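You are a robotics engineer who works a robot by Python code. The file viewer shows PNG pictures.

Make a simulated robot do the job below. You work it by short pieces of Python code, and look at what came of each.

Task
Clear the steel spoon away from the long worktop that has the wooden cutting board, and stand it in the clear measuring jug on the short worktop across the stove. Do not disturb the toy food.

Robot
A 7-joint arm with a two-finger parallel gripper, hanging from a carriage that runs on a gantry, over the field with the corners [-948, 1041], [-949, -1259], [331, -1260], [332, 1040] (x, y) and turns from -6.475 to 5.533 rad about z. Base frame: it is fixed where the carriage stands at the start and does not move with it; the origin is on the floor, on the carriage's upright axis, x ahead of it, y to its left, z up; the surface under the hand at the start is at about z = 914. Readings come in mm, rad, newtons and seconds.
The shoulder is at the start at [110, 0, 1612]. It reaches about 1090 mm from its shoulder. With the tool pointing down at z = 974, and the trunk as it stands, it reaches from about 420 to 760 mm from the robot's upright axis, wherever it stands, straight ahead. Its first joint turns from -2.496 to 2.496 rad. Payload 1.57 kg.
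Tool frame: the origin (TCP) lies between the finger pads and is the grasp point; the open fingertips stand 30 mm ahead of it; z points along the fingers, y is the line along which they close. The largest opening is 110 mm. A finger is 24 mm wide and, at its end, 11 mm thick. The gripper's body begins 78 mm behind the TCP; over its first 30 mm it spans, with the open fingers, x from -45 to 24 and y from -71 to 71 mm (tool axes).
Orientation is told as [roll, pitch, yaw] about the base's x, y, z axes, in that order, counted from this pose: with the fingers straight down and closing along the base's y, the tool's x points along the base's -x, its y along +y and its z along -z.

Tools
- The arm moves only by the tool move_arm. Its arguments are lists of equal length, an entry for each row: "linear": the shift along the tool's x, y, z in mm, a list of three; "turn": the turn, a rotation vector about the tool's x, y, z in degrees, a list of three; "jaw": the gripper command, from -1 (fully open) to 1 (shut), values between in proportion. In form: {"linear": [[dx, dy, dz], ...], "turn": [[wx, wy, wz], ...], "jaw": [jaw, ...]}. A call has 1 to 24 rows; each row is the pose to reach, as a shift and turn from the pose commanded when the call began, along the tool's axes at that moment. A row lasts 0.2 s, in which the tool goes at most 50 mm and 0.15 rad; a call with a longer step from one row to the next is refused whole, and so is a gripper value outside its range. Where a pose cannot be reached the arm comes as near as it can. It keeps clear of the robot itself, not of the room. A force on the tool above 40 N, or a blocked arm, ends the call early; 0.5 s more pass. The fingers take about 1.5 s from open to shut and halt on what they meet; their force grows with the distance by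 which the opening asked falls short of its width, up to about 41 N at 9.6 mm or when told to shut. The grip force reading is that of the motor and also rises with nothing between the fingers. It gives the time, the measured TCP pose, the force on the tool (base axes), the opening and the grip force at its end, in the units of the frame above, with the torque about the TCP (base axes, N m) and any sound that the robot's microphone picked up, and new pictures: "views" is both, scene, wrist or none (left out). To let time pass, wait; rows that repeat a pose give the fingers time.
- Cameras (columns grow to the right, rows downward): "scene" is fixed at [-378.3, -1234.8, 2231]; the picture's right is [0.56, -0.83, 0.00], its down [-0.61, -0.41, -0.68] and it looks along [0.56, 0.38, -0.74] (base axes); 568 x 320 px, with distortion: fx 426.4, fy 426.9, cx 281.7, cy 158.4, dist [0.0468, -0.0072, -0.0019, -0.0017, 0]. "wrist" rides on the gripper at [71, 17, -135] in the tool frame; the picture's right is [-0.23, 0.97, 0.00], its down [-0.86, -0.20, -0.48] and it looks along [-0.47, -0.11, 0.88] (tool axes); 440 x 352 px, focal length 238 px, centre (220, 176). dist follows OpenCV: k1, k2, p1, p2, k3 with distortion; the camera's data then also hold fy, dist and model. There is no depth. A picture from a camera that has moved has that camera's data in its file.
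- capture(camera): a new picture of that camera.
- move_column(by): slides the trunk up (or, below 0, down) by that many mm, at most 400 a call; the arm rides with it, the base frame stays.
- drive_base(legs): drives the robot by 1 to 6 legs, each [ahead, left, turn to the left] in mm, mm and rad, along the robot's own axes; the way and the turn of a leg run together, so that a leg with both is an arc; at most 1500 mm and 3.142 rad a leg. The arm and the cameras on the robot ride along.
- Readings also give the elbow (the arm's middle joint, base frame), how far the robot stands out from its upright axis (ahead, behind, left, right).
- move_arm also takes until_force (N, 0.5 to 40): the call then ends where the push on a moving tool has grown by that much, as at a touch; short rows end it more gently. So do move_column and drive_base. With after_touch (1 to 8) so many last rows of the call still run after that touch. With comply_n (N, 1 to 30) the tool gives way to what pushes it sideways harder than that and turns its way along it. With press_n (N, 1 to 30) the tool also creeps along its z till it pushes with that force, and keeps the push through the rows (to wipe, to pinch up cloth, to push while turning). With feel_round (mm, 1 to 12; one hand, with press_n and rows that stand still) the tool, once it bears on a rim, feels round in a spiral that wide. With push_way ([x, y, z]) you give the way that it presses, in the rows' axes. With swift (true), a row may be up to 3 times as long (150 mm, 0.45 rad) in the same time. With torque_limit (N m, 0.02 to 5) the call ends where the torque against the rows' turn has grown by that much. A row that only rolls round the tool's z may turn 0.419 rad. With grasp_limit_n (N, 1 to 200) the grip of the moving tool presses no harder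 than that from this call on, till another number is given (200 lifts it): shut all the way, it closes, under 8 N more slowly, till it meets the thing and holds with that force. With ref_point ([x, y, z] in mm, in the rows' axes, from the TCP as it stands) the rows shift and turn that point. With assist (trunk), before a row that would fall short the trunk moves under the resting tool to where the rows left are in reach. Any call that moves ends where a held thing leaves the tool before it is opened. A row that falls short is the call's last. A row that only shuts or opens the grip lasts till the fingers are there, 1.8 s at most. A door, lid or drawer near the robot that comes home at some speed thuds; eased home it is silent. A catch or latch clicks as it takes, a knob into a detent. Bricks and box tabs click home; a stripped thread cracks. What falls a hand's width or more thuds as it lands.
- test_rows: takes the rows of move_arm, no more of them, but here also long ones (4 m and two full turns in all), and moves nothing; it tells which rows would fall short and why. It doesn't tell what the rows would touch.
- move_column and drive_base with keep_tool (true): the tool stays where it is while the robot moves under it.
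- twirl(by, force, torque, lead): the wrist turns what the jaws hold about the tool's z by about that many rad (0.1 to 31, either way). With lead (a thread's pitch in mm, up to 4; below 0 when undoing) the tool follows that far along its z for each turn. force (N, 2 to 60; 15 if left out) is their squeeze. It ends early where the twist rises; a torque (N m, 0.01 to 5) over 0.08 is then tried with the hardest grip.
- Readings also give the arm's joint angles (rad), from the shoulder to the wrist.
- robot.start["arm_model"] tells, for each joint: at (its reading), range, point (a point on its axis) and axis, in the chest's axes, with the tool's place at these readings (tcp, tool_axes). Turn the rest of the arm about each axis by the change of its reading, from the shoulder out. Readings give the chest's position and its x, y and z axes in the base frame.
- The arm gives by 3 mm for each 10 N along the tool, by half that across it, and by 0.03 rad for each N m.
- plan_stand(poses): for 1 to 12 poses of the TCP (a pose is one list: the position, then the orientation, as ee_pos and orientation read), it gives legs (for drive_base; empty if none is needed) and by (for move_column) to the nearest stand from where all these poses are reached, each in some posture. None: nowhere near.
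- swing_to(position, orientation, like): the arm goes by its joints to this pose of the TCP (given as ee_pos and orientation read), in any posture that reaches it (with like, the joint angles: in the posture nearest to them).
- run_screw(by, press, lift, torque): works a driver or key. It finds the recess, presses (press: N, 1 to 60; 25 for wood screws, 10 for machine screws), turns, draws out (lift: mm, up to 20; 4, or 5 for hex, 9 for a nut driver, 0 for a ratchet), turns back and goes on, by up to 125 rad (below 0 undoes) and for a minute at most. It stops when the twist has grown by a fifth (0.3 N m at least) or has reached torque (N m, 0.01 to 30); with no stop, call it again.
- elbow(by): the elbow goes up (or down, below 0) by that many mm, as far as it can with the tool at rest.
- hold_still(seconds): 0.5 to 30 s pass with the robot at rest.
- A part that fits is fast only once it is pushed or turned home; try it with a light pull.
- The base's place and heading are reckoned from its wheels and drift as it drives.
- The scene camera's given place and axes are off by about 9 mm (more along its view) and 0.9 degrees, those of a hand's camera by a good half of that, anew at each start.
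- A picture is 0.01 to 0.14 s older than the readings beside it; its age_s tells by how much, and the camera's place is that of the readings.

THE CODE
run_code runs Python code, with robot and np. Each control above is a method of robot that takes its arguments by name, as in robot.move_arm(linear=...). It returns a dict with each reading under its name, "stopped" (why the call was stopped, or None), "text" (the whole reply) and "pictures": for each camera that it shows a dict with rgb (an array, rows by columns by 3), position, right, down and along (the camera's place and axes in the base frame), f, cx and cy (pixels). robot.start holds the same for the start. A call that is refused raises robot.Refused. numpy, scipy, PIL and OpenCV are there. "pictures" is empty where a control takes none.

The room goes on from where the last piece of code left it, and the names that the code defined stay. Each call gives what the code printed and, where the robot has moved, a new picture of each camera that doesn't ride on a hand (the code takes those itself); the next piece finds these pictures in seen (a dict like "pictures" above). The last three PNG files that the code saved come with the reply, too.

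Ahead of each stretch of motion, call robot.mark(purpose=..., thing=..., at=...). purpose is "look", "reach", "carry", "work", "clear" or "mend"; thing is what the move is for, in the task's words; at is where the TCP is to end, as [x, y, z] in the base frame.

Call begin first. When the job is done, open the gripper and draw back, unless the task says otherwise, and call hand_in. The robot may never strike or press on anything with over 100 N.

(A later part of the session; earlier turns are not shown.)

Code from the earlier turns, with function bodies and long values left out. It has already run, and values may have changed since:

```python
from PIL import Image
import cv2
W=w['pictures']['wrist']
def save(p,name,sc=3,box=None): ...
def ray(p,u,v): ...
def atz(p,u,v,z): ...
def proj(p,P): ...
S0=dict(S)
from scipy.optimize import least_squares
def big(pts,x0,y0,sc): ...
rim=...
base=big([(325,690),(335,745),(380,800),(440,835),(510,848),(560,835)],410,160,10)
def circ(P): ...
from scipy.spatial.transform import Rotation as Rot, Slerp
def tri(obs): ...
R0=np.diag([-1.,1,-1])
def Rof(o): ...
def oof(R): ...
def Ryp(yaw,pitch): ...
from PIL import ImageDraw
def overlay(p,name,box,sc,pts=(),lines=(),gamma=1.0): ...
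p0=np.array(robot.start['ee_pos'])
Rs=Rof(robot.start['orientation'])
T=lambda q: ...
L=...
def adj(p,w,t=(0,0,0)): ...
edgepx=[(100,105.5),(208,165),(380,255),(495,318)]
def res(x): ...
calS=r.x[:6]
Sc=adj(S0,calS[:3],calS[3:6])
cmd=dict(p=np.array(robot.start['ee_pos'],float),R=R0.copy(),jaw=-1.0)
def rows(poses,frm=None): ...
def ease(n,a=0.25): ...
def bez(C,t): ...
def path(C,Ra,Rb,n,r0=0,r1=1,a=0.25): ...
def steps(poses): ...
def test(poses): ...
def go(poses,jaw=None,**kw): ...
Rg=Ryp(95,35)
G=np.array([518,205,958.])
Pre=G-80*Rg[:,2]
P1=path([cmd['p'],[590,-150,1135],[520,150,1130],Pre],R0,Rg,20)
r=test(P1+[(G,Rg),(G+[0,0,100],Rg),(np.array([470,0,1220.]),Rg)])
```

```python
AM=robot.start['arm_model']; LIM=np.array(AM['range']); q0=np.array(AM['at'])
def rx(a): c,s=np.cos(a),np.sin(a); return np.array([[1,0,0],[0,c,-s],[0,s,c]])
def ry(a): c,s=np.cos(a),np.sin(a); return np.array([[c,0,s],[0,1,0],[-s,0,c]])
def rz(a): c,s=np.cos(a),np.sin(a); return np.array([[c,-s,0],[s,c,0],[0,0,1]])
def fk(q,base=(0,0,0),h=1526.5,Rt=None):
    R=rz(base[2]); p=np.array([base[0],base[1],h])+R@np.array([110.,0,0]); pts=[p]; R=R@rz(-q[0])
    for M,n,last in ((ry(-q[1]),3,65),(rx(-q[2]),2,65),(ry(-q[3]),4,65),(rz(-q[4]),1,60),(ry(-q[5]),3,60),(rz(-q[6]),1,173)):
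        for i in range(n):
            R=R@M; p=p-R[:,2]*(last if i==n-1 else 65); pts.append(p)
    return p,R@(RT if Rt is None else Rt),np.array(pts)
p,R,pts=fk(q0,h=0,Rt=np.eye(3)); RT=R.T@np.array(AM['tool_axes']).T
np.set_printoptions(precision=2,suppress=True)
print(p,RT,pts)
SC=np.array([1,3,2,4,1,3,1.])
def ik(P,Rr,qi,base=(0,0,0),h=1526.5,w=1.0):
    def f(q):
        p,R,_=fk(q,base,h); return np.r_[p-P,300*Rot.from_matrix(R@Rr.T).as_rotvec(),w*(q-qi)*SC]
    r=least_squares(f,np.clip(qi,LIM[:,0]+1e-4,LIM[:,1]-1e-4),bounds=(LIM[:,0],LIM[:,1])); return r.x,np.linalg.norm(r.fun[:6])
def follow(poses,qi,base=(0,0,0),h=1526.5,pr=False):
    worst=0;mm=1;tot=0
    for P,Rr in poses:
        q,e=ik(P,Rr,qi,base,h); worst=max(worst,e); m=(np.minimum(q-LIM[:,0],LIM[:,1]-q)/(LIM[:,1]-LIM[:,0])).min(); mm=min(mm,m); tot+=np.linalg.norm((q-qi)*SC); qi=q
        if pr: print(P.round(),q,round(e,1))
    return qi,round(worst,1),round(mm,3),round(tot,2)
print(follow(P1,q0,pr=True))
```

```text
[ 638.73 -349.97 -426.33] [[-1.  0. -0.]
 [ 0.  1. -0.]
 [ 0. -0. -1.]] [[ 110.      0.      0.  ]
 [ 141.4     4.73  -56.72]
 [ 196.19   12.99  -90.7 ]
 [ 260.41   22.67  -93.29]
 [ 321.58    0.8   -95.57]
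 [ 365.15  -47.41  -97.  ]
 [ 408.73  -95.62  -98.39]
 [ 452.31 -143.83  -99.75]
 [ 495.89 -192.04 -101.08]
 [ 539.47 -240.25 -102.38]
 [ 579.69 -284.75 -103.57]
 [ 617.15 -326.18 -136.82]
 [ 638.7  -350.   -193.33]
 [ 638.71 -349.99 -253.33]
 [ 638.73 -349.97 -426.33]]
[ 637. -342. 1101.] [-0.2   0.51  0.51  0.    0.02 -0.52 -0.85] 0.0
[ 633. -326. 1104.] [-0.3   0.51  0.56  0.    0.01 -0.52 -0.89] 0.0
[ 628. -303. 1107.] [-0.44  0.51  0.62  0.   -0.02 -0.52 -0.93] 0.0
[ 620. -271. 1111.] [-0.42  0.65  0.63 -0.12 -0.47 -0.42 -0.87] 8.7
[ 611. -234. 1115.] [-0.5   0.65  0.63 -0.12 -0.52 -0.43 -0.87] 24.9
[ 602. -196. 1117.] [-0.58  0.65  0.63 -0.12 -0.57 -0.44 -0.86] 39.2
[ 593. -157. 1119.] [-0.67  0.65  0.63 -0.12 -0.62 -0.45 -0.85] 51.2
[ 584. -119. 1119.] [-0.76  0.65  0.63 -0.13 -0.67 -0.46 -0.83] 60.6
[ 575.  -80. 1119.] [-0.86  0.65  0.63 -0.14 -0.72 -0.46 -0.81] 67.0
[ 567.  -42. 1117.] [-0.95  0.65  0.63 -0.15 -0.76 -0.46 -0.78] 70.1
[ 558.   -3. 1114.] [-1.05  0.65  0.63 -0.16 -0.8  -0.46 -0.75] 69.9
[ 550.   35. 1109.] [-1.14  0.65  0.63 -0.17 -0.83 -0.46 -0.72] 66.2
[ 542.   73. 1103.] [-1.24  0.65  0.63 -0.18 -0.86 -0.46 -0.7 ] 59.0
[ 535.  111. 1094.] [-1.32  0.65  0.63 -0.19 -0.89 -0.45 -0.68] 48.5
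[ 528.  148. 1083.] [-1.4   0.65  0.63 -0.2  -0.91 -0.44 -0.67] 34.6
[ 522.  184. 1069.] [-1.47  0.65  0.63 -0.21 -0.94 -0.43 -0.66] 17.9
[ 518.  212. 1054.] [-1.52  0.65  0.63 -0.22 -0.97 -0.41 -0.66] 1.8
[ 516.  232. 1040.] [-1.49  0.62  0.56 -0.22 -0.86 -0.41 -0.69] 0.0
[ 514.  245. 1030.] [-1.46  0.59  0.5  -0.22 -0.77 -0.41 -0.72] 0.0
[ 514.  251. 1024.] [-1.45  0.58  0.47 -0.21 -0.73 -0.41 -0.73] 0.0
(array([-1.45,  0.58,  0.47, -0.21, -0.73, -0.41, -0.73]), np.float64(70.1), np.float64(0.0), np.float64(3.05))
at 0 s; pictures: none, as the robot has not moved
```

```python
out=[]
for bx in (-100,-150,-200,-250):
  for by in (150,250,350,450):
    for th in (0,0.25):
      b=(bx,by,th); ps,Rs_,_=fk(q0,b)
      Pa=path([ps,[ (ps[0]+Pre[0])/2,Pre[1]-60,1100],Pre],Rs_,Rg,6)
      qa,e1,m1,t1=follow(Pa+[(G,Rg)],q0,b)
      qb,e2,m2,t2=follow([(G+[0,0,80],Rg),(G+[-10,-30,170],Rg),(G+[-30,-100,250],Rg)],qa,b)
      print(b,ps.round(),'|',e1,m1,t1,qa,'|',e2,m2,t2,qb)
```

```text
(-100, 150, 0) [ 539. -200. 1100.] | 21.0 0.0 2.72 [-1.07  0.52  0.45 -0.21 -0.78 -0.31 -0.96] | 86.9 0.0 1.54 [-1.17  0.65  0.63 -0.09 -1.01 -0.52 -1.5 ]
(-100, 150, 0.25) [ 605.  -31. 1100.] | 0.1 0.0 2.35 [-0.87  0.5   0.51 -0.19 -0.73 -0.31 -1.06] | 88.8 0.0 1.9 [-0.86  0.65  0.63 -0.09 -1.02 -0.51 -1.54]
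(-100, 250, 0) [ 539. -100. 1100.] | 21.9 0.0 2.9 [-0.89  0.56  0.51 -0.27 -1.14 -0.26 -0.84] | 97.4 0.0 1.7 [-0.96  0.65  0.63 -0.09 -1.02 -0.48 -1.66]
(-100, 250, 0.25) [ 605.   69. 1100.] | 7.1 0.0 2.97 [-0.59  0.56  0.52 -0.28 -1.19 -0.25 -0.85] | 95.2 0.0 1.72 [-0.66  0.65  0.63 -0.09 -1.01 -0.47 -1.72]
(-100, 350, 0) [ 539.    0. 1100.] | 20.8 0.0 2.86 [-0.72  0.57  0.55 -0.29 -1.38 -0.23 -0.84] | 93.0 0.0 1.77 [-0.76  0.65  0.63 -0.08 -0.99 -0.45 -1.86]
(-100, 350, 0.25) [ 605.  169. 1100.] | 14.2 0.0 3.07 [-0.4   0.57  0.54 -0.29 -1.39 -0.22 -0.87] | 86.9 0.0 1.81 [-0.45  0.65  0.63 -0.08 -0.97 -0.43 -1.91]
(-100, 450, 0) [ 539.  100. 1100.] | 16.6 0.0 3.19 [-0.5   0.57  0.53 -0.28 -1.46 -0.19 -0.93] | 74.1 0.0 1.91 [-0.56  0.65  0.63 -0.08 -0.93 -0.4  -2.06]
(-100, 450, 0.25) [ 605.  269. 1100.] | 12.7 0.0 3.54 [-0.16  0.56  0.49 -0.28 -1.43 -0.19 -0.97] | 64.3 0.0 1.98 [-0.26  0.65  0.63 -0.08 -0.91 -0.38 -2.11]
(-150, 150, 0) [ 489. -200. 1100.] | 9.0 0.0 2.78 [-0.86  0.48  0.3  -0.14 -0.6  -0.36 -1.07] | 52.0 0.0 1.53 [-1.15  0.65  0.63 -0.08 -1.   -0.49 -1.54]
(-150, 150, 0.25) [ 555.  -31. 1100.] | 0.0 0.045 1.46 [-0.82  0.37  0.43 -0.01 -0.26 -0.44 -1.33] | 53.5 0.0 2.15 [-0.85  0.65  0.63 -0.08 -1.   -0.48 -1.58]
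(-150, 250, 0) [ 489. -100. 1100.] | 5.1 0.0 2.57 [-0.8   0.51  0.4  -0.19 -0.77 -0.29 -1.11] | 61.5 0.0 1.45 [-0.96  0.65  0.63 -0.08 -1.   -0.46 -1.69]
(-150, 250, 0.25) [ 555.   69. 1100.] | 0.0 0.005 1.65 [-0.83  0.35  0.53 -0.03 -0.17 -0.4  -1.5 ] | 59.3 0.0 2.04 [-0.66  0.65  0.63 -0.08 -0.99 -0.45 -1.74]
(-150, 350, 0) [ 489.    0. 1100.] | 0.1 0.0 2.81 [-0.67  0.51  0.44 -0.2  -0.88 -0.25 -1.19] | 57.4 0.0 1.5 [-0.77  0.65  0.63 -0.08 -0.97 -0.42 -1.86]
(-150, 350, 0.25) [ 555.  169. 1100.] | 0.1 0.0 2.52 [-0.48  0.47  0.48 -0.16 -0.67 -0.26 -1.41] | 51.5 0.0 1.5 [-0.47  0.65  0.63 -0.08 -0.96 -0.41 -1.91]
(-150, 450, 0) [ 489.  100. 1100.] | 0.1 0.0 2.75 [-0.54  0.49  0.45 -0.17 -0.77 -0.23 -1.43] | 39.8 0.0 1.5 [-0.58  0.65  0.63 -0.08 -0.92 -0.38 -2.04]
(-150, 450, 0.25) [ 555.  269. 1100.] | 0.1 0.0 2.71 [-0.29  0.45  0.46 -0.13 -0.57 -0.25 -1.61] | 30.4 0.0 1.69 [-0.28  0.65  0.63 -0.08 -0.9  -0.36 -2.08]
(-200, 150, 0) [ 439. -200. 1100.] | 0.7 0.0 3.03 [-0.35  0.4  -0.02  0.   -0.6  -0.49 -1.13] | 12.4 0.0 2.86 [ 0.45  0.29 -0.63  0.26 -1.54 -0.68 -1.86]
(-200, 150, 0.25) [ 505.  -31. 1100.] | 0.0 0.093 1.64 [-0.25  0.4   0.11  0.01 -0.52 -0.47 -1.23] | 6.7 0.0 2.4 [-0.79  0.34  0.63  0.2  -0.08 -0.68 -1.82]
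(-200, 250, 0) [ 439. -100. 1100.] | 0.0 0.001 1.92 [-0.69  0.38  0.29  0.01 -0.39 -0.44 -1.4 ] | 10.8 0.0 2.14 [-0.88  0.31  0.63  0.22  0.01 -0.68 -1.89]
(-200, 250, 0.25) [ 505.   69. 1100.] | 0.0 0.107 1.44 [-0.41  0.38  0.3   0.01 -0.38 -0.43 -1.44] | 6.1 0.0 2.2 [-0.56  0.3   0.63  0.24  0.06 -0.68 -1.91]
(-200, 350, 0) [ 439.    0. 1100.] | 0.0 0.037 1.78 [-0.63  0.37  0.35  0.01 -0.33 -0.4  -1.56] | 0.1 0.0 1.97 [-0.64  0.29  0.63  0.26  0.15 -0.67 -1.98]
(-200, 350, 0.25) [ 505.  169. 1100.] | 0.0 0.11 1.63 [-0.3   0.37  0.33  0.01 -0.35 -0.39 -1.59] | 0.1 0.0 1.88 [-0.4   0.31  0.63  0.22  0.08 -0.63 -2.06]
(-200, 450, 0) [ 439.  100. 1100.] | 0.0 0.1 1.85 [-0.39  0.37  0.31  0.02 -0.36 -0.37 -1.68] | 0.0 0.0 1.41 [-0.63  0.41  0.63  0.12 -0.16 -0.51 -2.24]
(-200, 450, 0.25) [ 505.  269. 1100.] | 0.0 0.118 2.05 [-0.01  0.37  0.26  0.02 -0.41 -0.37 -1.7 ] | 0.0 0.021 1.2 [-0.32  0.5   0.6   0.04 -0.4  -0.44 -2.25]
(-250, 150, 0) [ 389. -200. 1100.] | 32.8 0.015 2.52 [-0.31  0.41 -0.02  0.   -0.6  -0.46 -1.17] | 11.0 0.0 1.97 [-0.77  0.39  0.39  0.21 -0.37 -0.68 -1.81]
(-250, 150, 0.25) [ 455.  -31. 1100.] | 29.7 0.109 1.8 [-0.02  0.41 -0.02  0.   -0.61 -0.46 -1.2 ] | 7.7 0.0 2.07 [-0.45  0.38  0.38  0.22 -0.36 -0.68 -1.85]
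(-250, 250, 0) [ 389. -100. 1100.] | 16.5 0.046 2.38 [-0.16  0.41 -0.03  0.   -0.64 -0.44 -1.27] | 0.0 0.0 2.19 [ 0.42  0.36 -0.41  0.24 -1.12 -0.68 -1.92]
(-250, 250, 0.25) [ 455.   69. 1100.] | 16.1 0.116 1.64 [ 0.13  0.41 -0.02  0.   -0.64 -0.44 -1.3 ] | 0.0 0.0 1.9 [ 0.55  0.36 -0.29  0.27 -1.02 -0.68 -2.  ]
(-250, 350, 0) [ 389.    0. 1100.] | 10.2 0.088 2.11 [-0.01  0.41 -0.02 -0.   -0.66 -0.42 -1.38] | 0.0 0.006 1.65 [ 0.2   0.36 -0.11  0.29 -0.8  -0.67 -2.12]
(-250, 350, 0.25) [ 455.  169. 1100.] | 12.8 0.118 1.9 [ 0.28  0.41 -0.02 -0.   -0.67 -0.41 -1.42] | 0.0 0.017 1.59 [ 0.52  0.37 -0.12  0.27 -0.79 -0.66 -2.12]
(-250, 450, 0) [ 389.  100. 1100.] | 14.8 0.12 1.94 [ 0.15  0.41 -0.02 -0.   -0.67 -0.38 -1.5 ] | 0.0 0.045 1.48 [ 0.46  0.39 -0.17  0.24 -0.76 -0.62 -2.14]
(-250, 450, 0.25) [ 455.  269. 1100.] | 20.4 0.118 2.3 [ 0.44  0.41 -0.02 -0.   -0.67 -0.37 -1.54] | 0.0 0.0 1.81 [ 0.13  0.65  0.33 -0.15 -0.85 -0.34 -1.82]
at 0 s; pictures: none, as the robot has not moved
```

```python
# lid circle from both views
lw=big([(42,400),(80,285),(180,225),(310,208),(450,240),(570,310),(690,430),(738,570),(728,670),(110,610),(185,685)],0,0,3)
ls=big([(724,400),(745,445),(820,478),(890,462),(921,420),(900,365),(830,332),(755,345)],0,0,3)
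def lres(x):
    n=np.array([x[3],x[4],1]);n/=np.linalg.norm(n);r=[]
    for p,pts_ in ((W,lw),(Sc,ls)):
        for u,v in pts_:
            d=ray(p,u,v);X=p['position']+d*((x[:3]-p['position'])@n)/(d@n);r.append(np.linalg.norm(X-x[:3])-x[5])
    return r
r=least_squares(lres,[690,-450,990,0,0,140]);print('lid',r.x,np.std(r.fun))
for b in ((-200,280,0.15),(-200,330,0.1),(-200,350,0),(-190,330,0.1),(-210,300,0.15)):
    ps,Rs_,_=fk(q0,b)
    Pa=path([ps,[ (ps[0]+Pre[0])/2,Pre[1]-60,1100],Pre],Rs_,Rg,10)
    qa,*a=follow(Pa+[(G,Rg)],q0,b)
    Cp=np.array([460,100,1230.]);Rc=Ryp(65,35)
    qb,*bb=follow(path([G,G+[0,0,200],Cp],Rg,Rc,8,0.2),qa,b)
    print(b,ps.round(),a,qa,bb,qb)
    b2=(b[0]+50,b[1]-1330,b[2])
    Rj=Ryp(-10,-35);J=np.array([710,-1277,1250.])
    qc,*c=follow(path([Cp+[50,-1330,0],J],Rc,Rj,10),qb,b2)
    qd,*d=follow(path([J,J-[0,0,180]],Rj,Rj,4),qc,b2)
    print('    ',c,qc,d,qd)
```

```text
lid [ 699.51 -477.85  990.92    0.04   -0.15  142.18] 2.3730999108719386
(-200, 280, 0.15) [ 484.   29. 1100.] [np.float64(0.0), np.float64(0.081), np.float64(1.56)] [-0.52  0.37  0.33  0.01 -0.36 -0.42 -1.47] [np.float64(0.0), np.float64(0.059), np.float64(1.16)] [-0.61  0.53  0.54  0.05 -0.64 -0.6  -1.58]
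     [np.float64(0.0), np.float64(0.059), np.float64(1.7)] [-0.28  0.55  0.53  0.03  0.22 -0.4  -0.49] [np.float64(0.0), np.float64(0.082), np.float64(0.66)] [-0.1   0.44  0.4   0.    0.47 -0.28 -0.52]
(-200, 330, 0.1) [ 470.   46. 1100.] [np.float64(0.0), np.float64(0.076), np.float64(1.64)] [-0.53  0.37  0.35  0.01 -0.33 -0.4  -1.54] [np.float64(0.0), np.float64(0.068), np.float64(1.18)] [-0.56  0.53  0.52  0.05 -0.63 -0.59 -1.63]
     [np.float64(0.0), np.float64(0.067), np.float64(1.75)] [-0.15  0.54  0.46  0.03  0.25 -0.4  -0.53] [np.float64(0.0), np.float64(0.115), np.float64(0.67)] [ 0.07  0.45  0.3   0.01  0.43 -0.29 -0.53]
(-200, 350, 0) [ 439.    0. 1100.] [np.float64(0.0), np.float64(0.037), np.float64(1.78)] [-0.63  0.37  0.35  0.01 -0.33 -0.4  -1.56] [np.float64(0.0), np.float64(0.07), np.float64(1.18)] [-0.64  0.53  0.51  0.05 -0.63 -0.59 -1.64]
     [np.float64(0.0), np.float64(0.068), np.float64(1.77)] [-0.22  0.54  0.44  0.03  0.25 -0.4  -0.53] [np.float64(0.0), np.float64(0.115), np.float64(0.68)] [ 0.02  0.45  0.27  0.01  0.42 -0.29 -0.54]
(-190, 330, 0.1) [ 480.   46. 1100.] [np.float64(0.0), np.float64(0.059), np.float64(1.67)] [-0.63  0.36  0.4   0.01 -0.28 -0.4  -1.56] [np.float64(0.0), np.float64(0.052), np.float64(1.19)] [-0.62  0.52  0.56  0.05 -0.62 -0.59 -1.65]
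     [np.float64(0.0), np.float64(0.067), np.float64(1.74)] [-0.21  0.55  0.5   0.03  0.25 -0.4  -0.56] [np.float64(0.0), np.float64(0.105), np.float64(0.67)] [-0.02  0.44  0.36  0.    0.49 -0.29 -0.58]
(-210, 300, 0.15) [ 474.   49. 1100.] [np.float64(0.0), np.float64(0.099), np.float64(1.58)] [-0.4   0.38  0.27  0.02 -0.41 -0.42 -1.48] [np.float64(0.0), np.float64(0.064), np.float64(1.18)] [-0.51  0.53  0.49  0.04 -0.65 -0.59 -1.58]
     [np.float64(0.0), np.float64(0.063), np.float64(1.74)] [-0.14  0.54  0.45  0.03  0.23 -0.4  -0.48] [np.float64(0.0), np.float64(0.117), np.float64(0.67)] [ 0.09  0.44  0.29  0.01  0.4  -0.28 -0.47]
at 0 s; pictures: none, as the robot has not moved
```

```python
robot.mark(purpose='reach',thing='steel spoon',at=G.tolist())
r=robot.drive_base(legs=[[-182,305,0.147]]); print(r['text'])
def sync(r): cmd.update(p=np.array(r['ee_pos'],float),R=Rof(r['orientation']))
sync(r); r1=r
W1=robot.capture(camera='wrist')['pictures']['wrist']; save(W1,'w.png',3)
def scene(n=6):
    ps=[robot.capture(camera='scene')['pictures']['scene'] for _ in range(n)]
    q=dict(ps[0]); q['rgb']=np.mean([p['rgb'].astype(float) for p in ps],0).astype(np.uint8); return adj(q,calS[:3],calS[3:6])
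S1=scene(); save(S1,'s.png',3)
```

```text
time_s: 2.4
ee_pos: [479.6, 38.6, 1100.1]
orientation: [0.001, -0.001, 0.147]
force: [0.4, 0.1, 0.2]
torque: [0.03, 0.02, 0.05]
gripper_width: 110.1
gripper_force: 0.0
joint angles: [-0.15, 0.51, 0.492, 0.0, 0.033, -0.517, -0.836]
elbow: [314.3, 172.3, 1424.1]
trunk travel left (down, up): [-545.0, 50.0]
robot x, y, heading: [-203.9, 291.9, 0.149]
stands out: [706.0, 140.0, 125.0, 421.0]
chest position: [-204.5, 290.3, 1526.6]
chest axes: [[0.9891, 0.1474, 0.0001], [-0.1474, 0.9891, -0.0001], [-0.0001, 0.0001, 1.0]]
at 2 s; pictures: scene, w.png, s.png
```

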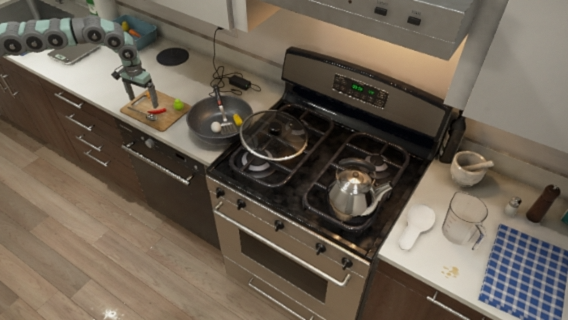

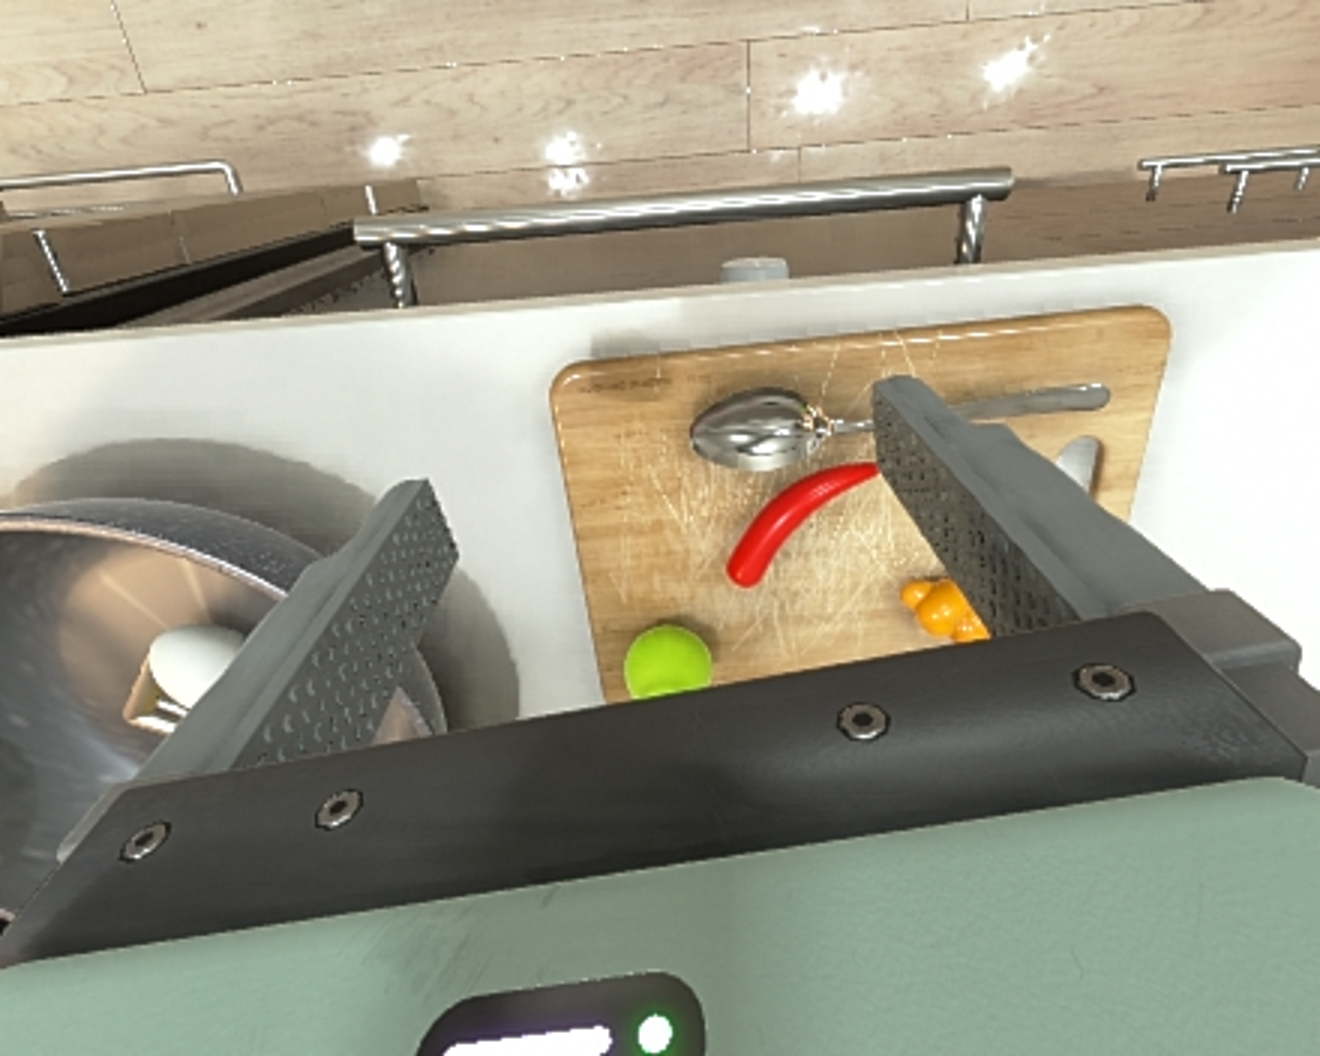

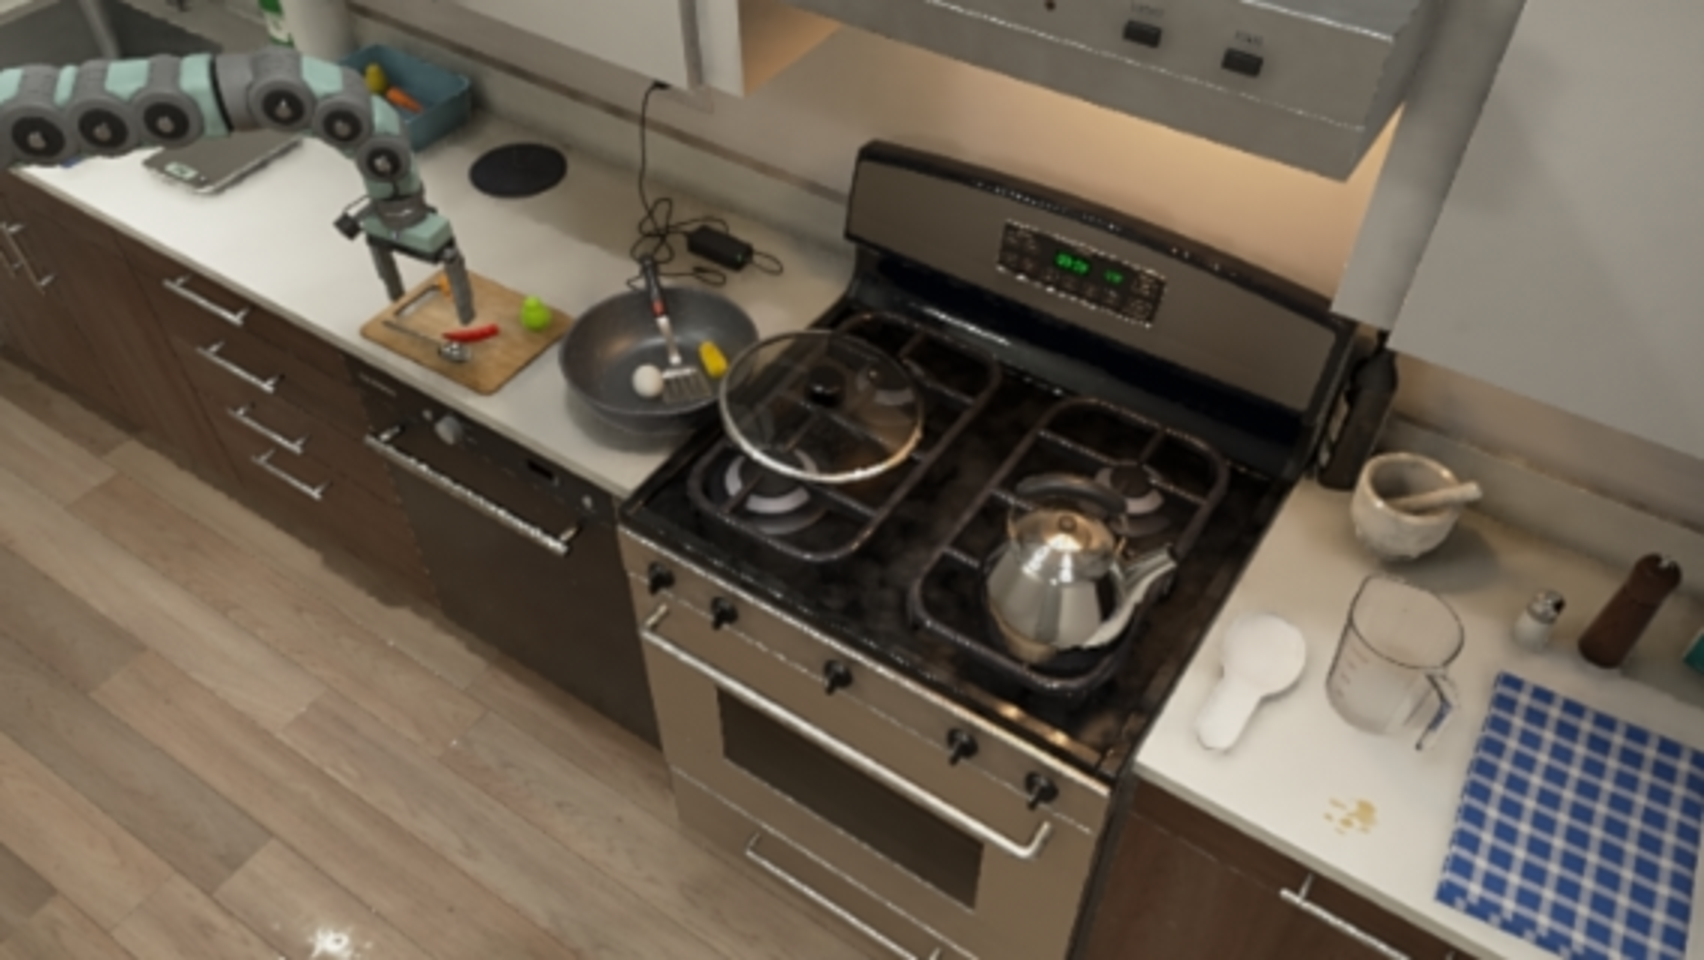

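```python
save(W1,'w.png',7,(215,95,400,215))
for n,(u,v),sp in (('end',(1110/3,396/3),(127.2,107.2)),('tip',(691/3,438/3),(156.3,118.5)),('neck',(850/3,426/3),(144,114)),('chil',(742/3,572/3),(165,109.5))):
    print(n,atz(W1,u-.33,v-.33,930),tri([(W1,u-.33,v-.33),(Sc,*sp)]))
print(atz(W1,100,318/3,914),atz(W1,400,256/3,914))
p0=cmd['p'];Rs=cmd['R']
L=[]
for sg in (-1,1):
    L+= [[T([-12,sg*55,-78]),T([-12,sg*55,30]),T([12,sg*55,30]),T([12,sg*55,-78])],[T([-12,sg*55,30]),T([-12,sg*66,30]),T([12,sg*66,30]),T([12,sg*55,30])]]
overlay(S1,'g.png',(100,45,180,125),12,[T([71,17,-135]),T([0,0,-173]),T([0,0,-233])],L,0.8)
P1=path([cmd['p'],[497,190,1100],Pre],cmd['R'],Rg,15)
print(steps(P1)); Cp=np.array([460,100,1230.]);Rc=Ryp(65,35)
test(P1+[(G,Rg)]+path([G,G+[0,0,200],Cp],Rg,Rc,8,0.2));
```

```text
end [520.05 234.71 930.  ] (array([526.06, 243.49, 915.41]), [array([-0.3,  0.4]), array([-0.1,  0. ])])
tip [524.79  49.08 930.  ] (array([524.05,  48.04, 940.37]), [array([-0.5,  2.4]), array([-0.6,  0.5])])
neck [524.84 120.87 930.  ] (array([521.16, 119.08, 937.82]), [array([ 0.1, -0.4]), array([ 0.1, -0.1])])
chil [598.5  70.3 930. ] (array([600.94,  70.2 , 929.73]), [array([-0. ,  1.3]), array([-0.2,  0.3])])
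[ 461.4  -118.61  914.  ] [466.98 269.77 914.  ]
(np.float64(19.500750111928472), 0.13289672554249982)
every row is in reach
at 2 s; pictures: scene, w.png, g.png
```

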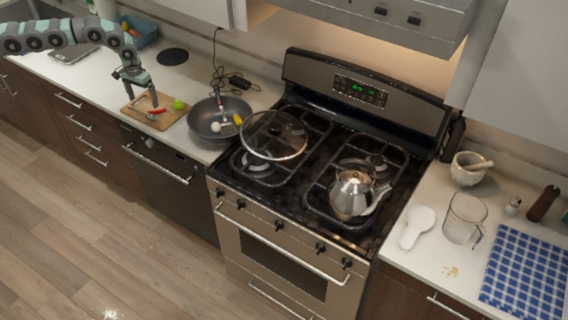

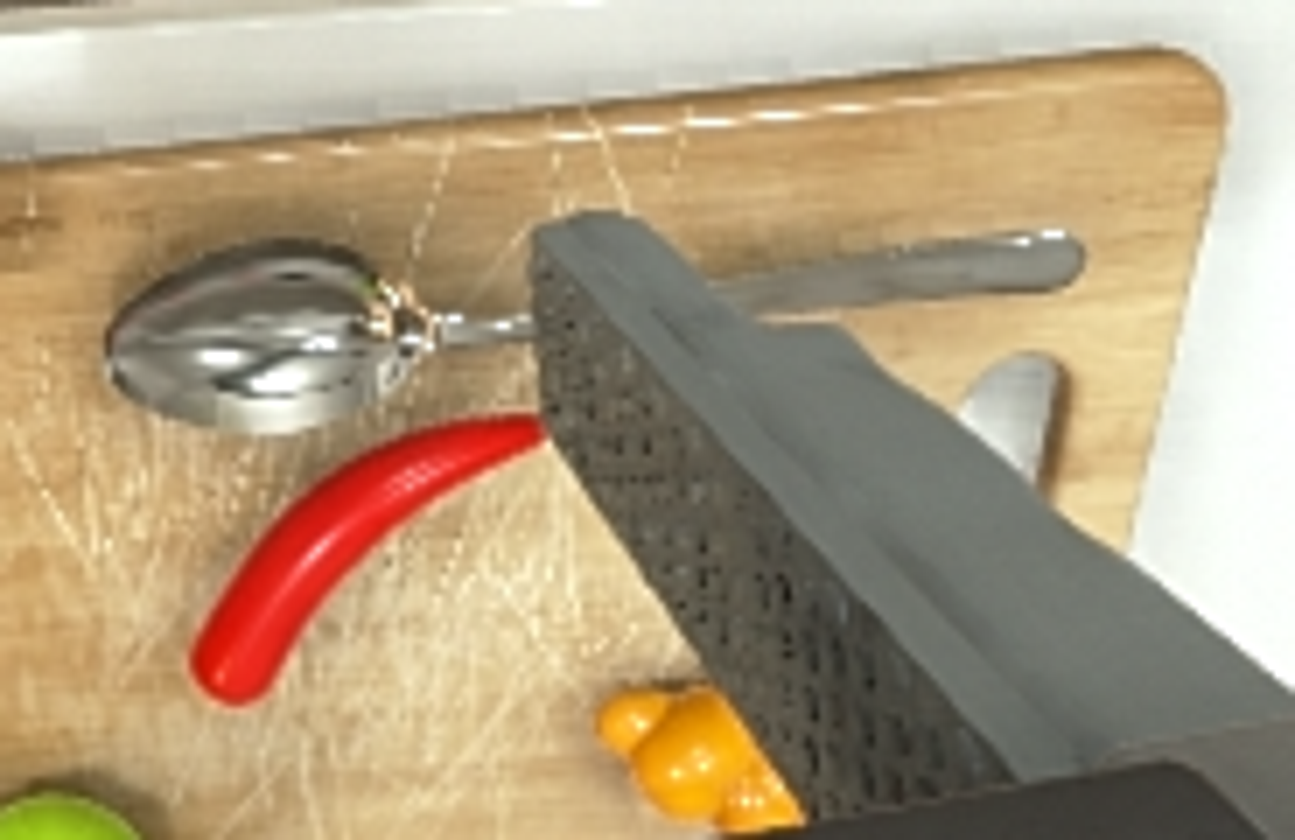

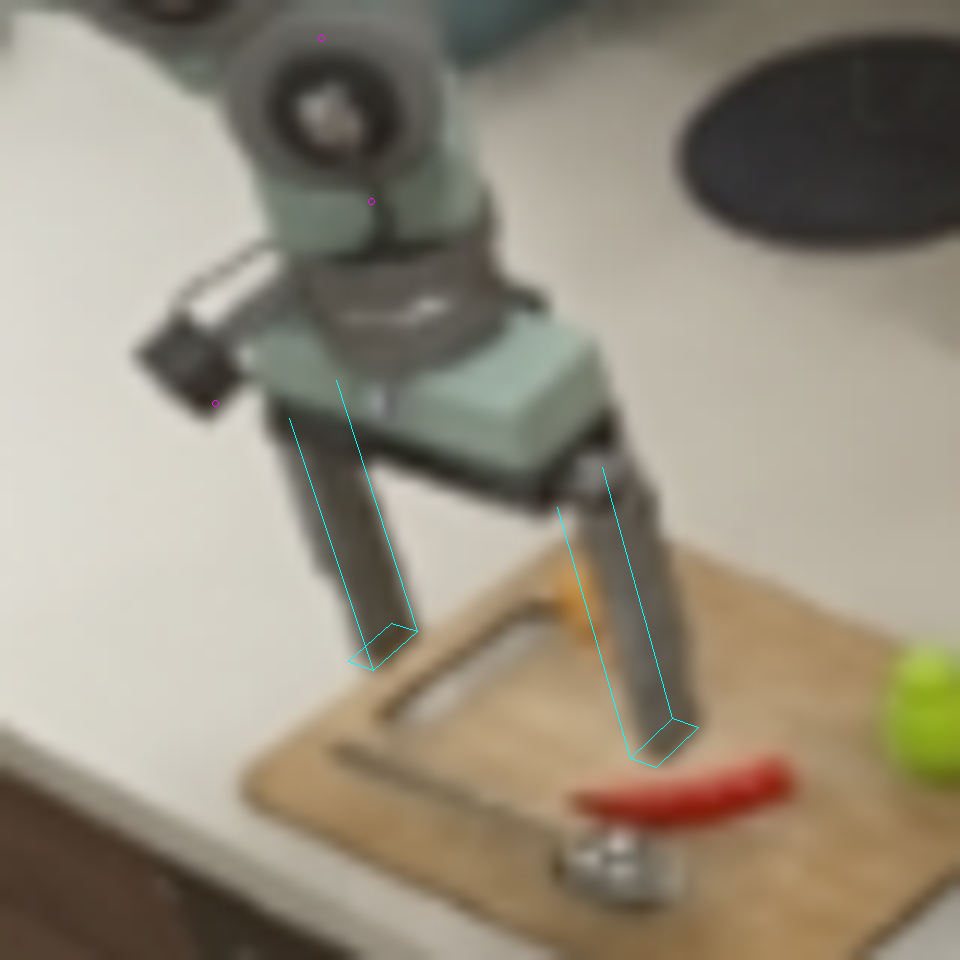

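```python
Rg=Ryp(91,35); G=np.array([522,203,958.]); Pre=G-65*Rg[:,2]
P1=path([cmd['p'],[505,200,1105],Pre],cmd['R'],Rg,14); print(steps(P1),Pre)
jw=lambda mm:1-2*mm/110
robot.mark(purpose='reach',thing='steel spoon',at=G.tolist())
r2=go(P1,jaw=np.minimum(jw(42),np.linspace(-0.9,0.6,14)),views='wrist')
W2=robot.capture(camera='wrist')['pictures']['wrist']; save(W2,'w.png',3)
```

```text
(np.float64(21.131177308199703), 0.1367915724045447) [ 521.35  240.28 1011.24]
time_s: 5.6
ee_pos: [519.0, 240.1, 1010.5]
orientation: [0.003, 0.61, 1.59]
force: [0.8, 0.1, -0.1]
torque: [0.0, 0.02, -0.01]
gripper_width: 42.1
gripper_force: 0.1
joint angles: [-0.534, 0.367, 0.321, 0.073, -0.335, -0.511, -1.478]
elbow: [307.7, 411.4, 1292.9]
joints allow a turn about the tool's z of: [4.363, -1.92]
trunk travel left (down, up): [-545.0, 50.0]
robot x, y, heading: [-204.1, 292.2, 0.149]
stands out: [779.0, 140.0, 146.0, 187.0]
chest position: [-204.7, 290.7, 1526.4]
chest axes: [[0.9891, 0.1475, 0.0], [-0.1475, 0.9891, 0.0], [0.0, 0.0, 1.0]]
at 6 s; pictures: scene, w.png
```

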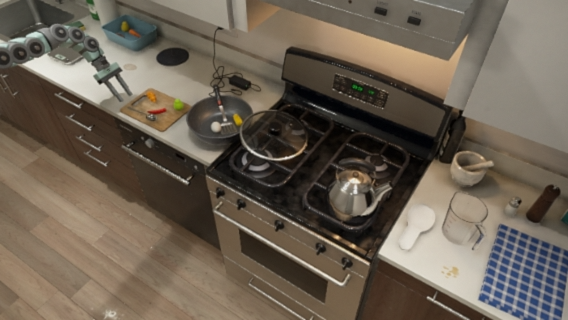

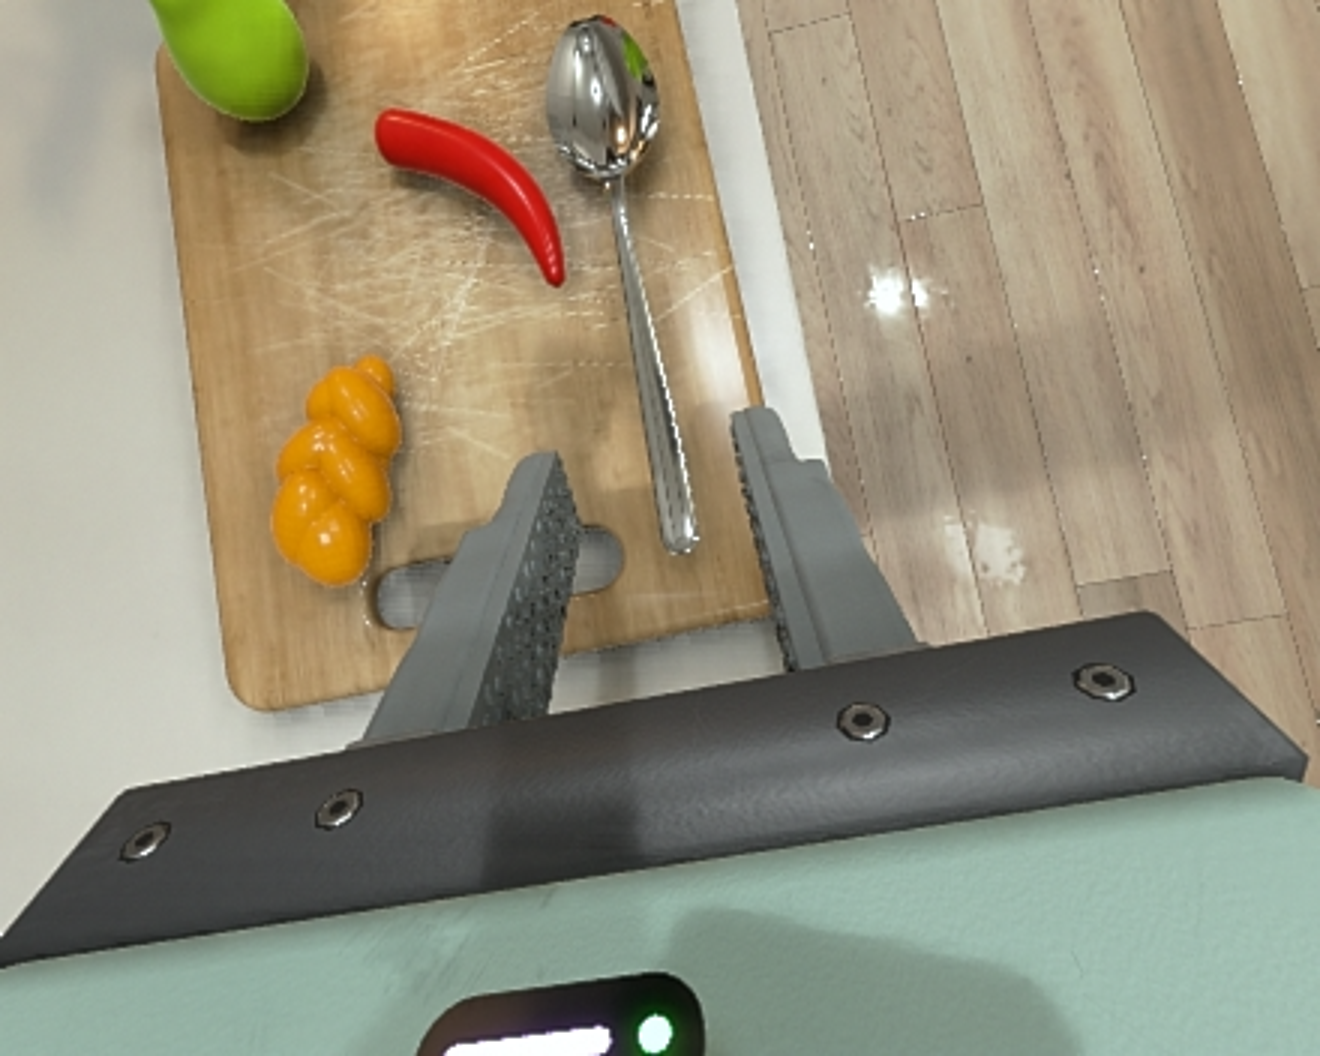

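```python
b3=lambda x,y:((x+.5)/3-.5,(y+.5)/3-.5)
b7=lambda x,y:((x+.5)/7-.5+215,(y+.5)/7-.5+95)
for n,a,b in (('end',b7(1085,257),b3(683,554)),('tip',b7(104,358),b3(594,14)),('neck',b7(440,332),b3(615,180)),('chiltip',b7(548,428),b3(558,284)),('knob',b7(630,722),b3(373,374))):
    print(n,tri([(W1,*a),(W2,*b)]))
def ortho(p,z,xr=(440,700),yr=(0,290),s=3):
    X,Y=np.meshgrid(np.arange(*xr,1/s),np.arange(*yr,1/s),indexing='ij')
    D=np.stack([X,Y,np.full_like(X,z)],-1)-p['position']
    u=p['cx']+p['f']*(D@p['right'])/(D@p['along']); v=p['cy']+p['f']*(D@p['down'])/(D@p['along'])
    return cv2.remap(p['rgb'],u.astype(np.float32),v.astype(np.float32),cv2.INTER_CUBIC)
Image.fromarray(np.hstack([ortho(W1,926),ortho(W2,926)])).save('o.png')
save(W2,'w.png',7,(150,0,300,210))
print(atz(W2,*b3(737,0),914),atz(W2,*b3(826,450),914))
```

```text
end (array([523.29, 240.29, 920.54]), [array([-0.1,  0.2]), array([0.2, 0. ])])
tip (array([520.82,  48.62, 936.52]), [array([ 0.2, -1. ]), array([-1.3, -0.4])])
neck (array([522.41, 111.91, 936.28]), [array([-0. ,  0.1]), array([0.2, 0. ])])
chiltip (array([550.02, 137.32, 923.75]), [array([-0.1,  0.2]), array([0.3, 0.1])])
knob (array([619.67, 158.01, 930.13]), [array([-0.1,  0.4]), array([0.6, 0.1])])
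[467.38  38.45 914.  ] [468.91 213.22 914.  ]
at 6 s; pictures: o.png, w.png
```

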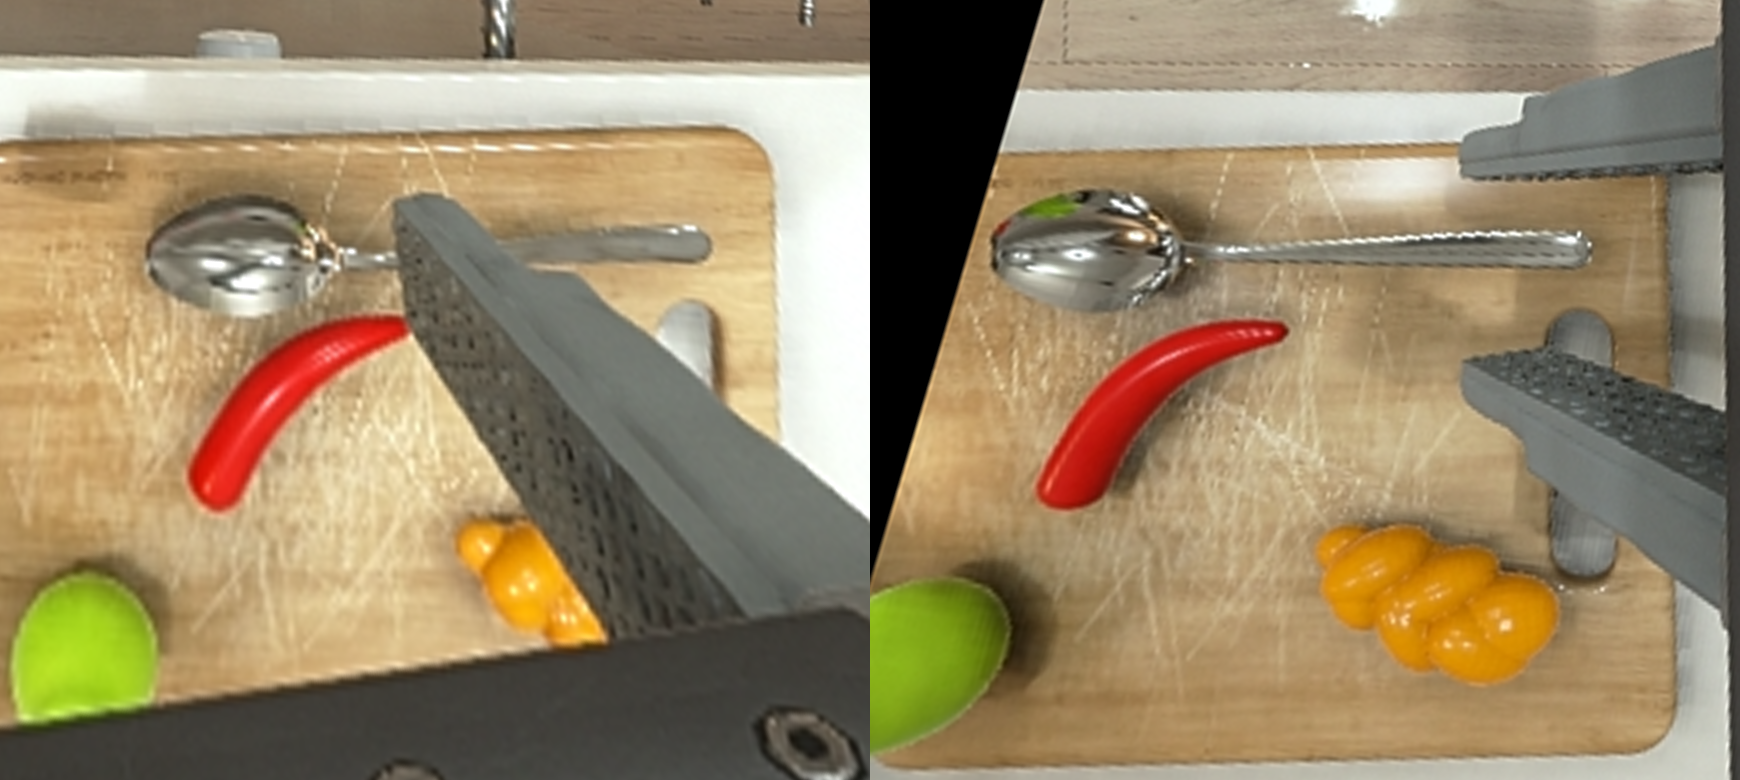

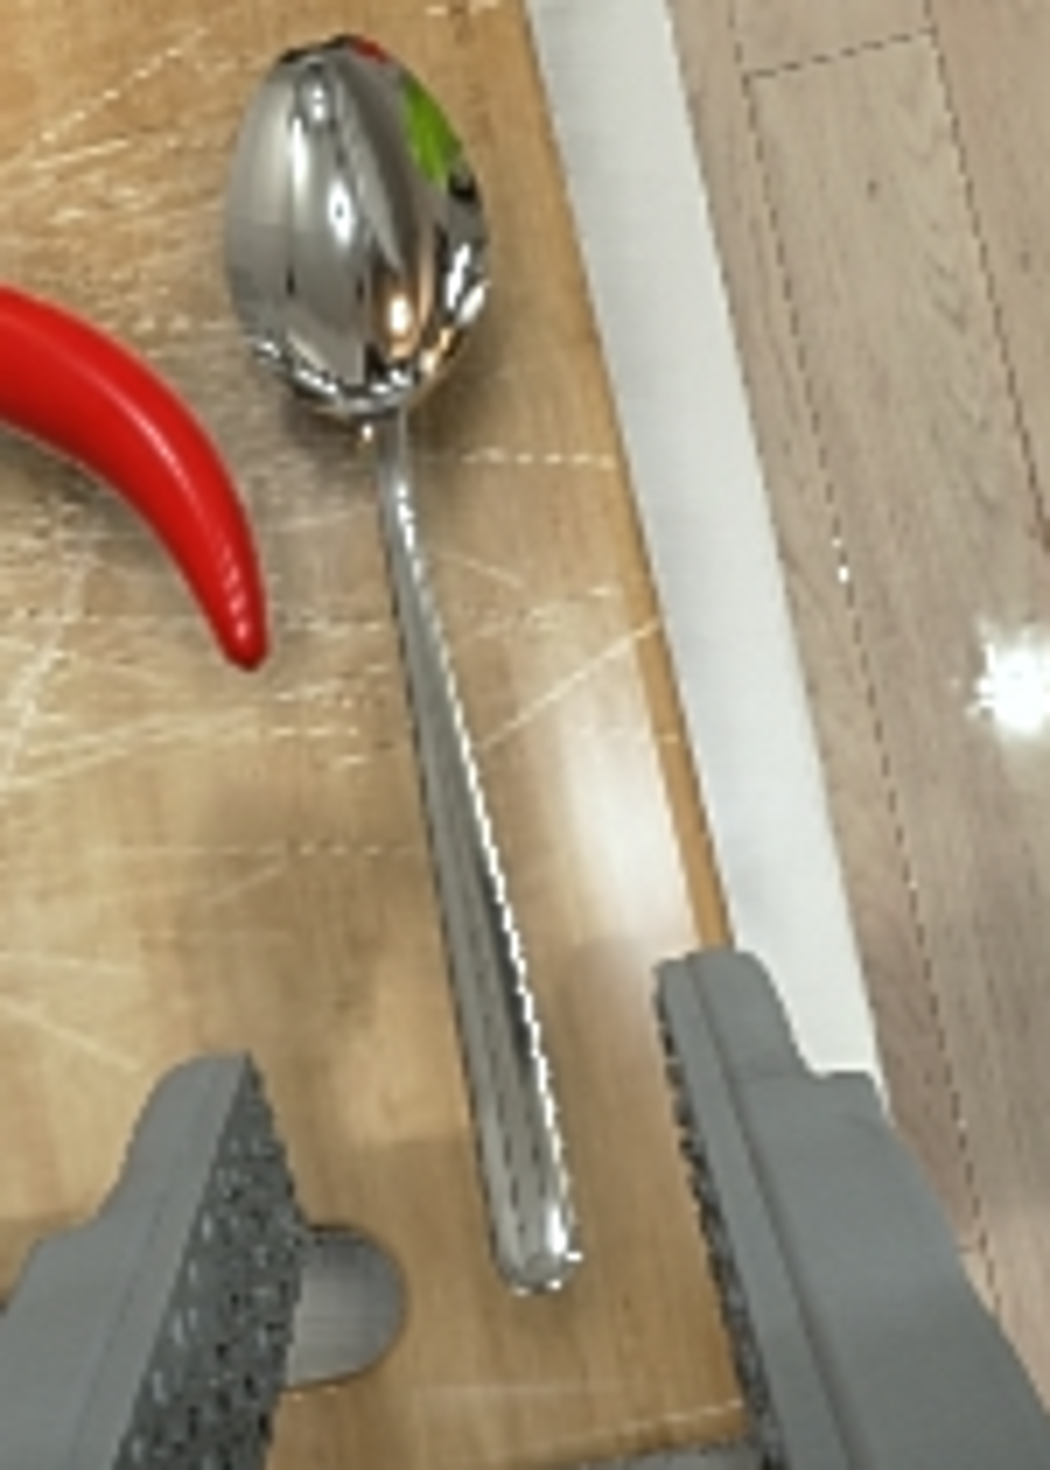

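```python
CAMt=np.array([71,17,-135.]); CAMR=np.array([Rof(robot.start['orientation']).T@W[k] for k in ('right','down','along')]).T
def toolof(p):
    R=np.array([p['right'],p['down'],p['along']]).T@CAMR.T
    return p['position']-R@CAMp,R
CAMp=Rof(robot.start['orientation']).T@(W['position']-np.array(robot.start['ee_pos'])); print(CAMp)
def wadj(p,x):
    _,R=toolof(p); return adj(p,R@x[:3],R@x[3:6])
# board features from the rectified pair
def o2px(p,c,r_): return proj(p,[440+r_/3,c/3,926])
feat=[((420,138),(1310-870,148)),((345,150),(1229-870,158)),((686,299),(1580-870,309)),((222,630),(1078-870,634)),((141,428),(1012-870,417))]
pairs=[(o2px(W1,*a),o2px(W2,*b)) for a,b in feat]
for a,b in pairs: print(tri([(W1,*a),(W2,*b)]))
def bres(x):
    r=[];w0,w1,w2=[wadj(p,x) for p in (W,W1,W2)]
    for p,pa,wd,l,rr in ((W1,w1,110.1,b3(427,479),b3(874,383)),(W2,w2,42.1,b3(556,451),b3(731,413))):
        t,R=toolof(p)
        r+=list((proj(pa,t+R@[x[6],-wd/2-x[8],x[7]])-l)/.6)+list((proj(pa,t+R@[x[6],wd/2+x[8],x[7]])-rr)/.6)
    t,R=toolof(W2)
    for yy,px in ((-x[12],b3(146,841)),(-x[13],b3(339,808)),(x[13],b3(863,721)),(x[12],b3(1104,682))):
        r+=list((proj(w2,t+R@[x[10],yy,x[11]])-px)/.6)
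    r+=[(x[6]-11)/1,(x[7]-30)/1,x[8]/1,(x[10]-24)/2,(x[11]+86)/6]
    r+=[(atz(w,*px,914)[0]-x[9])/1.2 for w,px in ((w2,b3(737,0)),(w2,b3(826,450)),(w1,b3(300,315)),(w1,b3(1200,246)))]
    for a,b in ((b7(1085,257),b3(683,554)),(b7(440,332),b3(615,180)),(b7(630,722),b3(373,374))):
        X,_=tri([(w1,*a),(w2,*b)]); r+=list((proj(w1,X)-a)/.6)+list((proj(w2,X)-b)/.6)
    return r+list(x[:3]/0.006)+list(x[3:6]/3)
r=least_squares(bres,[0]*6+[11,30,0,465,24,-86,45,25]); calW=r.x[:6]; print(np.degrees(r.x[:3]),r.x[3:],r.fun)
w1,w2=wadj(W1,calW),wadj(W2,calW)
for a,b in pairs: print(tri([(w1,*a),(w2,*b)]))
for n,a,b in (('end',b7(1085,257),b3(683,554)),('tip',b7(104,358),b3(594,14)),('neck',b7(440,332),b3(615,180)),('chiltip',b7(548,428),b3(558,284))):
    print(n,tri([(w1,*a),(w2,*b)]))
for px in ((1040,259),(950,267),(850,283),(750,299),(520,328)):
    d=ray(w1,*b7(*px));o=w1['position'];n=np.cross(ray(w2,*b3(682,545)),ray(w2,*b3(620,215)))
    print(o+d*((w2['position']-o)@n)/(d@n))
```

```text
[  72.3    16.79 -135.36]
(array([488.55, 142.59, 917.28]), [array([-0.1,  0.2]), array([0.3, 0. ])])
(array([492.03, 116.24, 919.96]), [array([-0.1,  0.3]), array([0.4, 0.1])])
(array([544.84, 235.53, 914.38]), [array([-0.1,  0.1]), array([ 0.1, -0. ])])
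(array([647.51,  73.49, 930.48]), [array([-0. ,  0.5]), array([0.9, 0.2])])
(array([580.18,  47.36, 927.2 ]), [array([ 0.2, -1.1]), array([-1.5, -0.5])])
[-0.28 -0.09 -0.38] [ -0.23   0.7   -0.22  11.29  29.65   1.12 463.58  23.04 -87.43  46.32
  25.42] [ 0.03 -0.26 -0.73  0.17 -0.05 -0.03  0.38  0.22 -0.2  -0.16  0.15  0.28
  0.13  0.21 -0.18 -0.33  0.29 -0.35  1.12 -0.48 -0.24  1.44  2.3  -2.1
 -1.64  0.05 -0.17 -0.18 -0.09  0.18 -0.64 -0.8  -0.22  0.04 -0.46 -0.68
 -0.15 -0.81 -0.26 -1.11 -0.08  0.23 -0.07]
(array([486.99, 144.74, 920.97]), [array([ 0.1, -0.2]), array([-0.2, -0.1])])
(array([490.56, 118.69, 923.42]), [array([ 0.1, -0.2]), array([-0.2, -0.1])])
(array([541.84, 236.66, 919.44]), [array([ 0.1, -0.3]), array([-0.3, -0.1])])
(array([644.22,  77.23, 933.46]), [array([ 0. , -0.3]), array([-0.4, -0.1])])
(array([577.94,  51.01, 930.21]), [array([ 0.3, -1.7]), array([-2.4, -0.8])])
end (array([520.69, 241.26, 925.39]), [array([ 0. , -0.1]), array([-0.1, -0.1])])
tip (array([519.39,  51.83, 939.37]), [array([ 0.4, -1.6]), array([-2. , -0.7])])
neck (array([520.67, 114.53, 939.42]), [array([ 0.1, -0.4]), array([-0.5, -0.1])])
chiltip (array([547.7 , 139.87, 927.38]), [array([ 0.1, -0.3]), array([-0.4, -0.1])])
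[520.43 232.41 925.74]
[520.59 215.16 926.1 ]
[520.45 193.9  931.2 ]
[520.31 173.14 936.17]
[520.34 128.5  942.44]
at 6 s; pictures: none, as the robot has not moved
```

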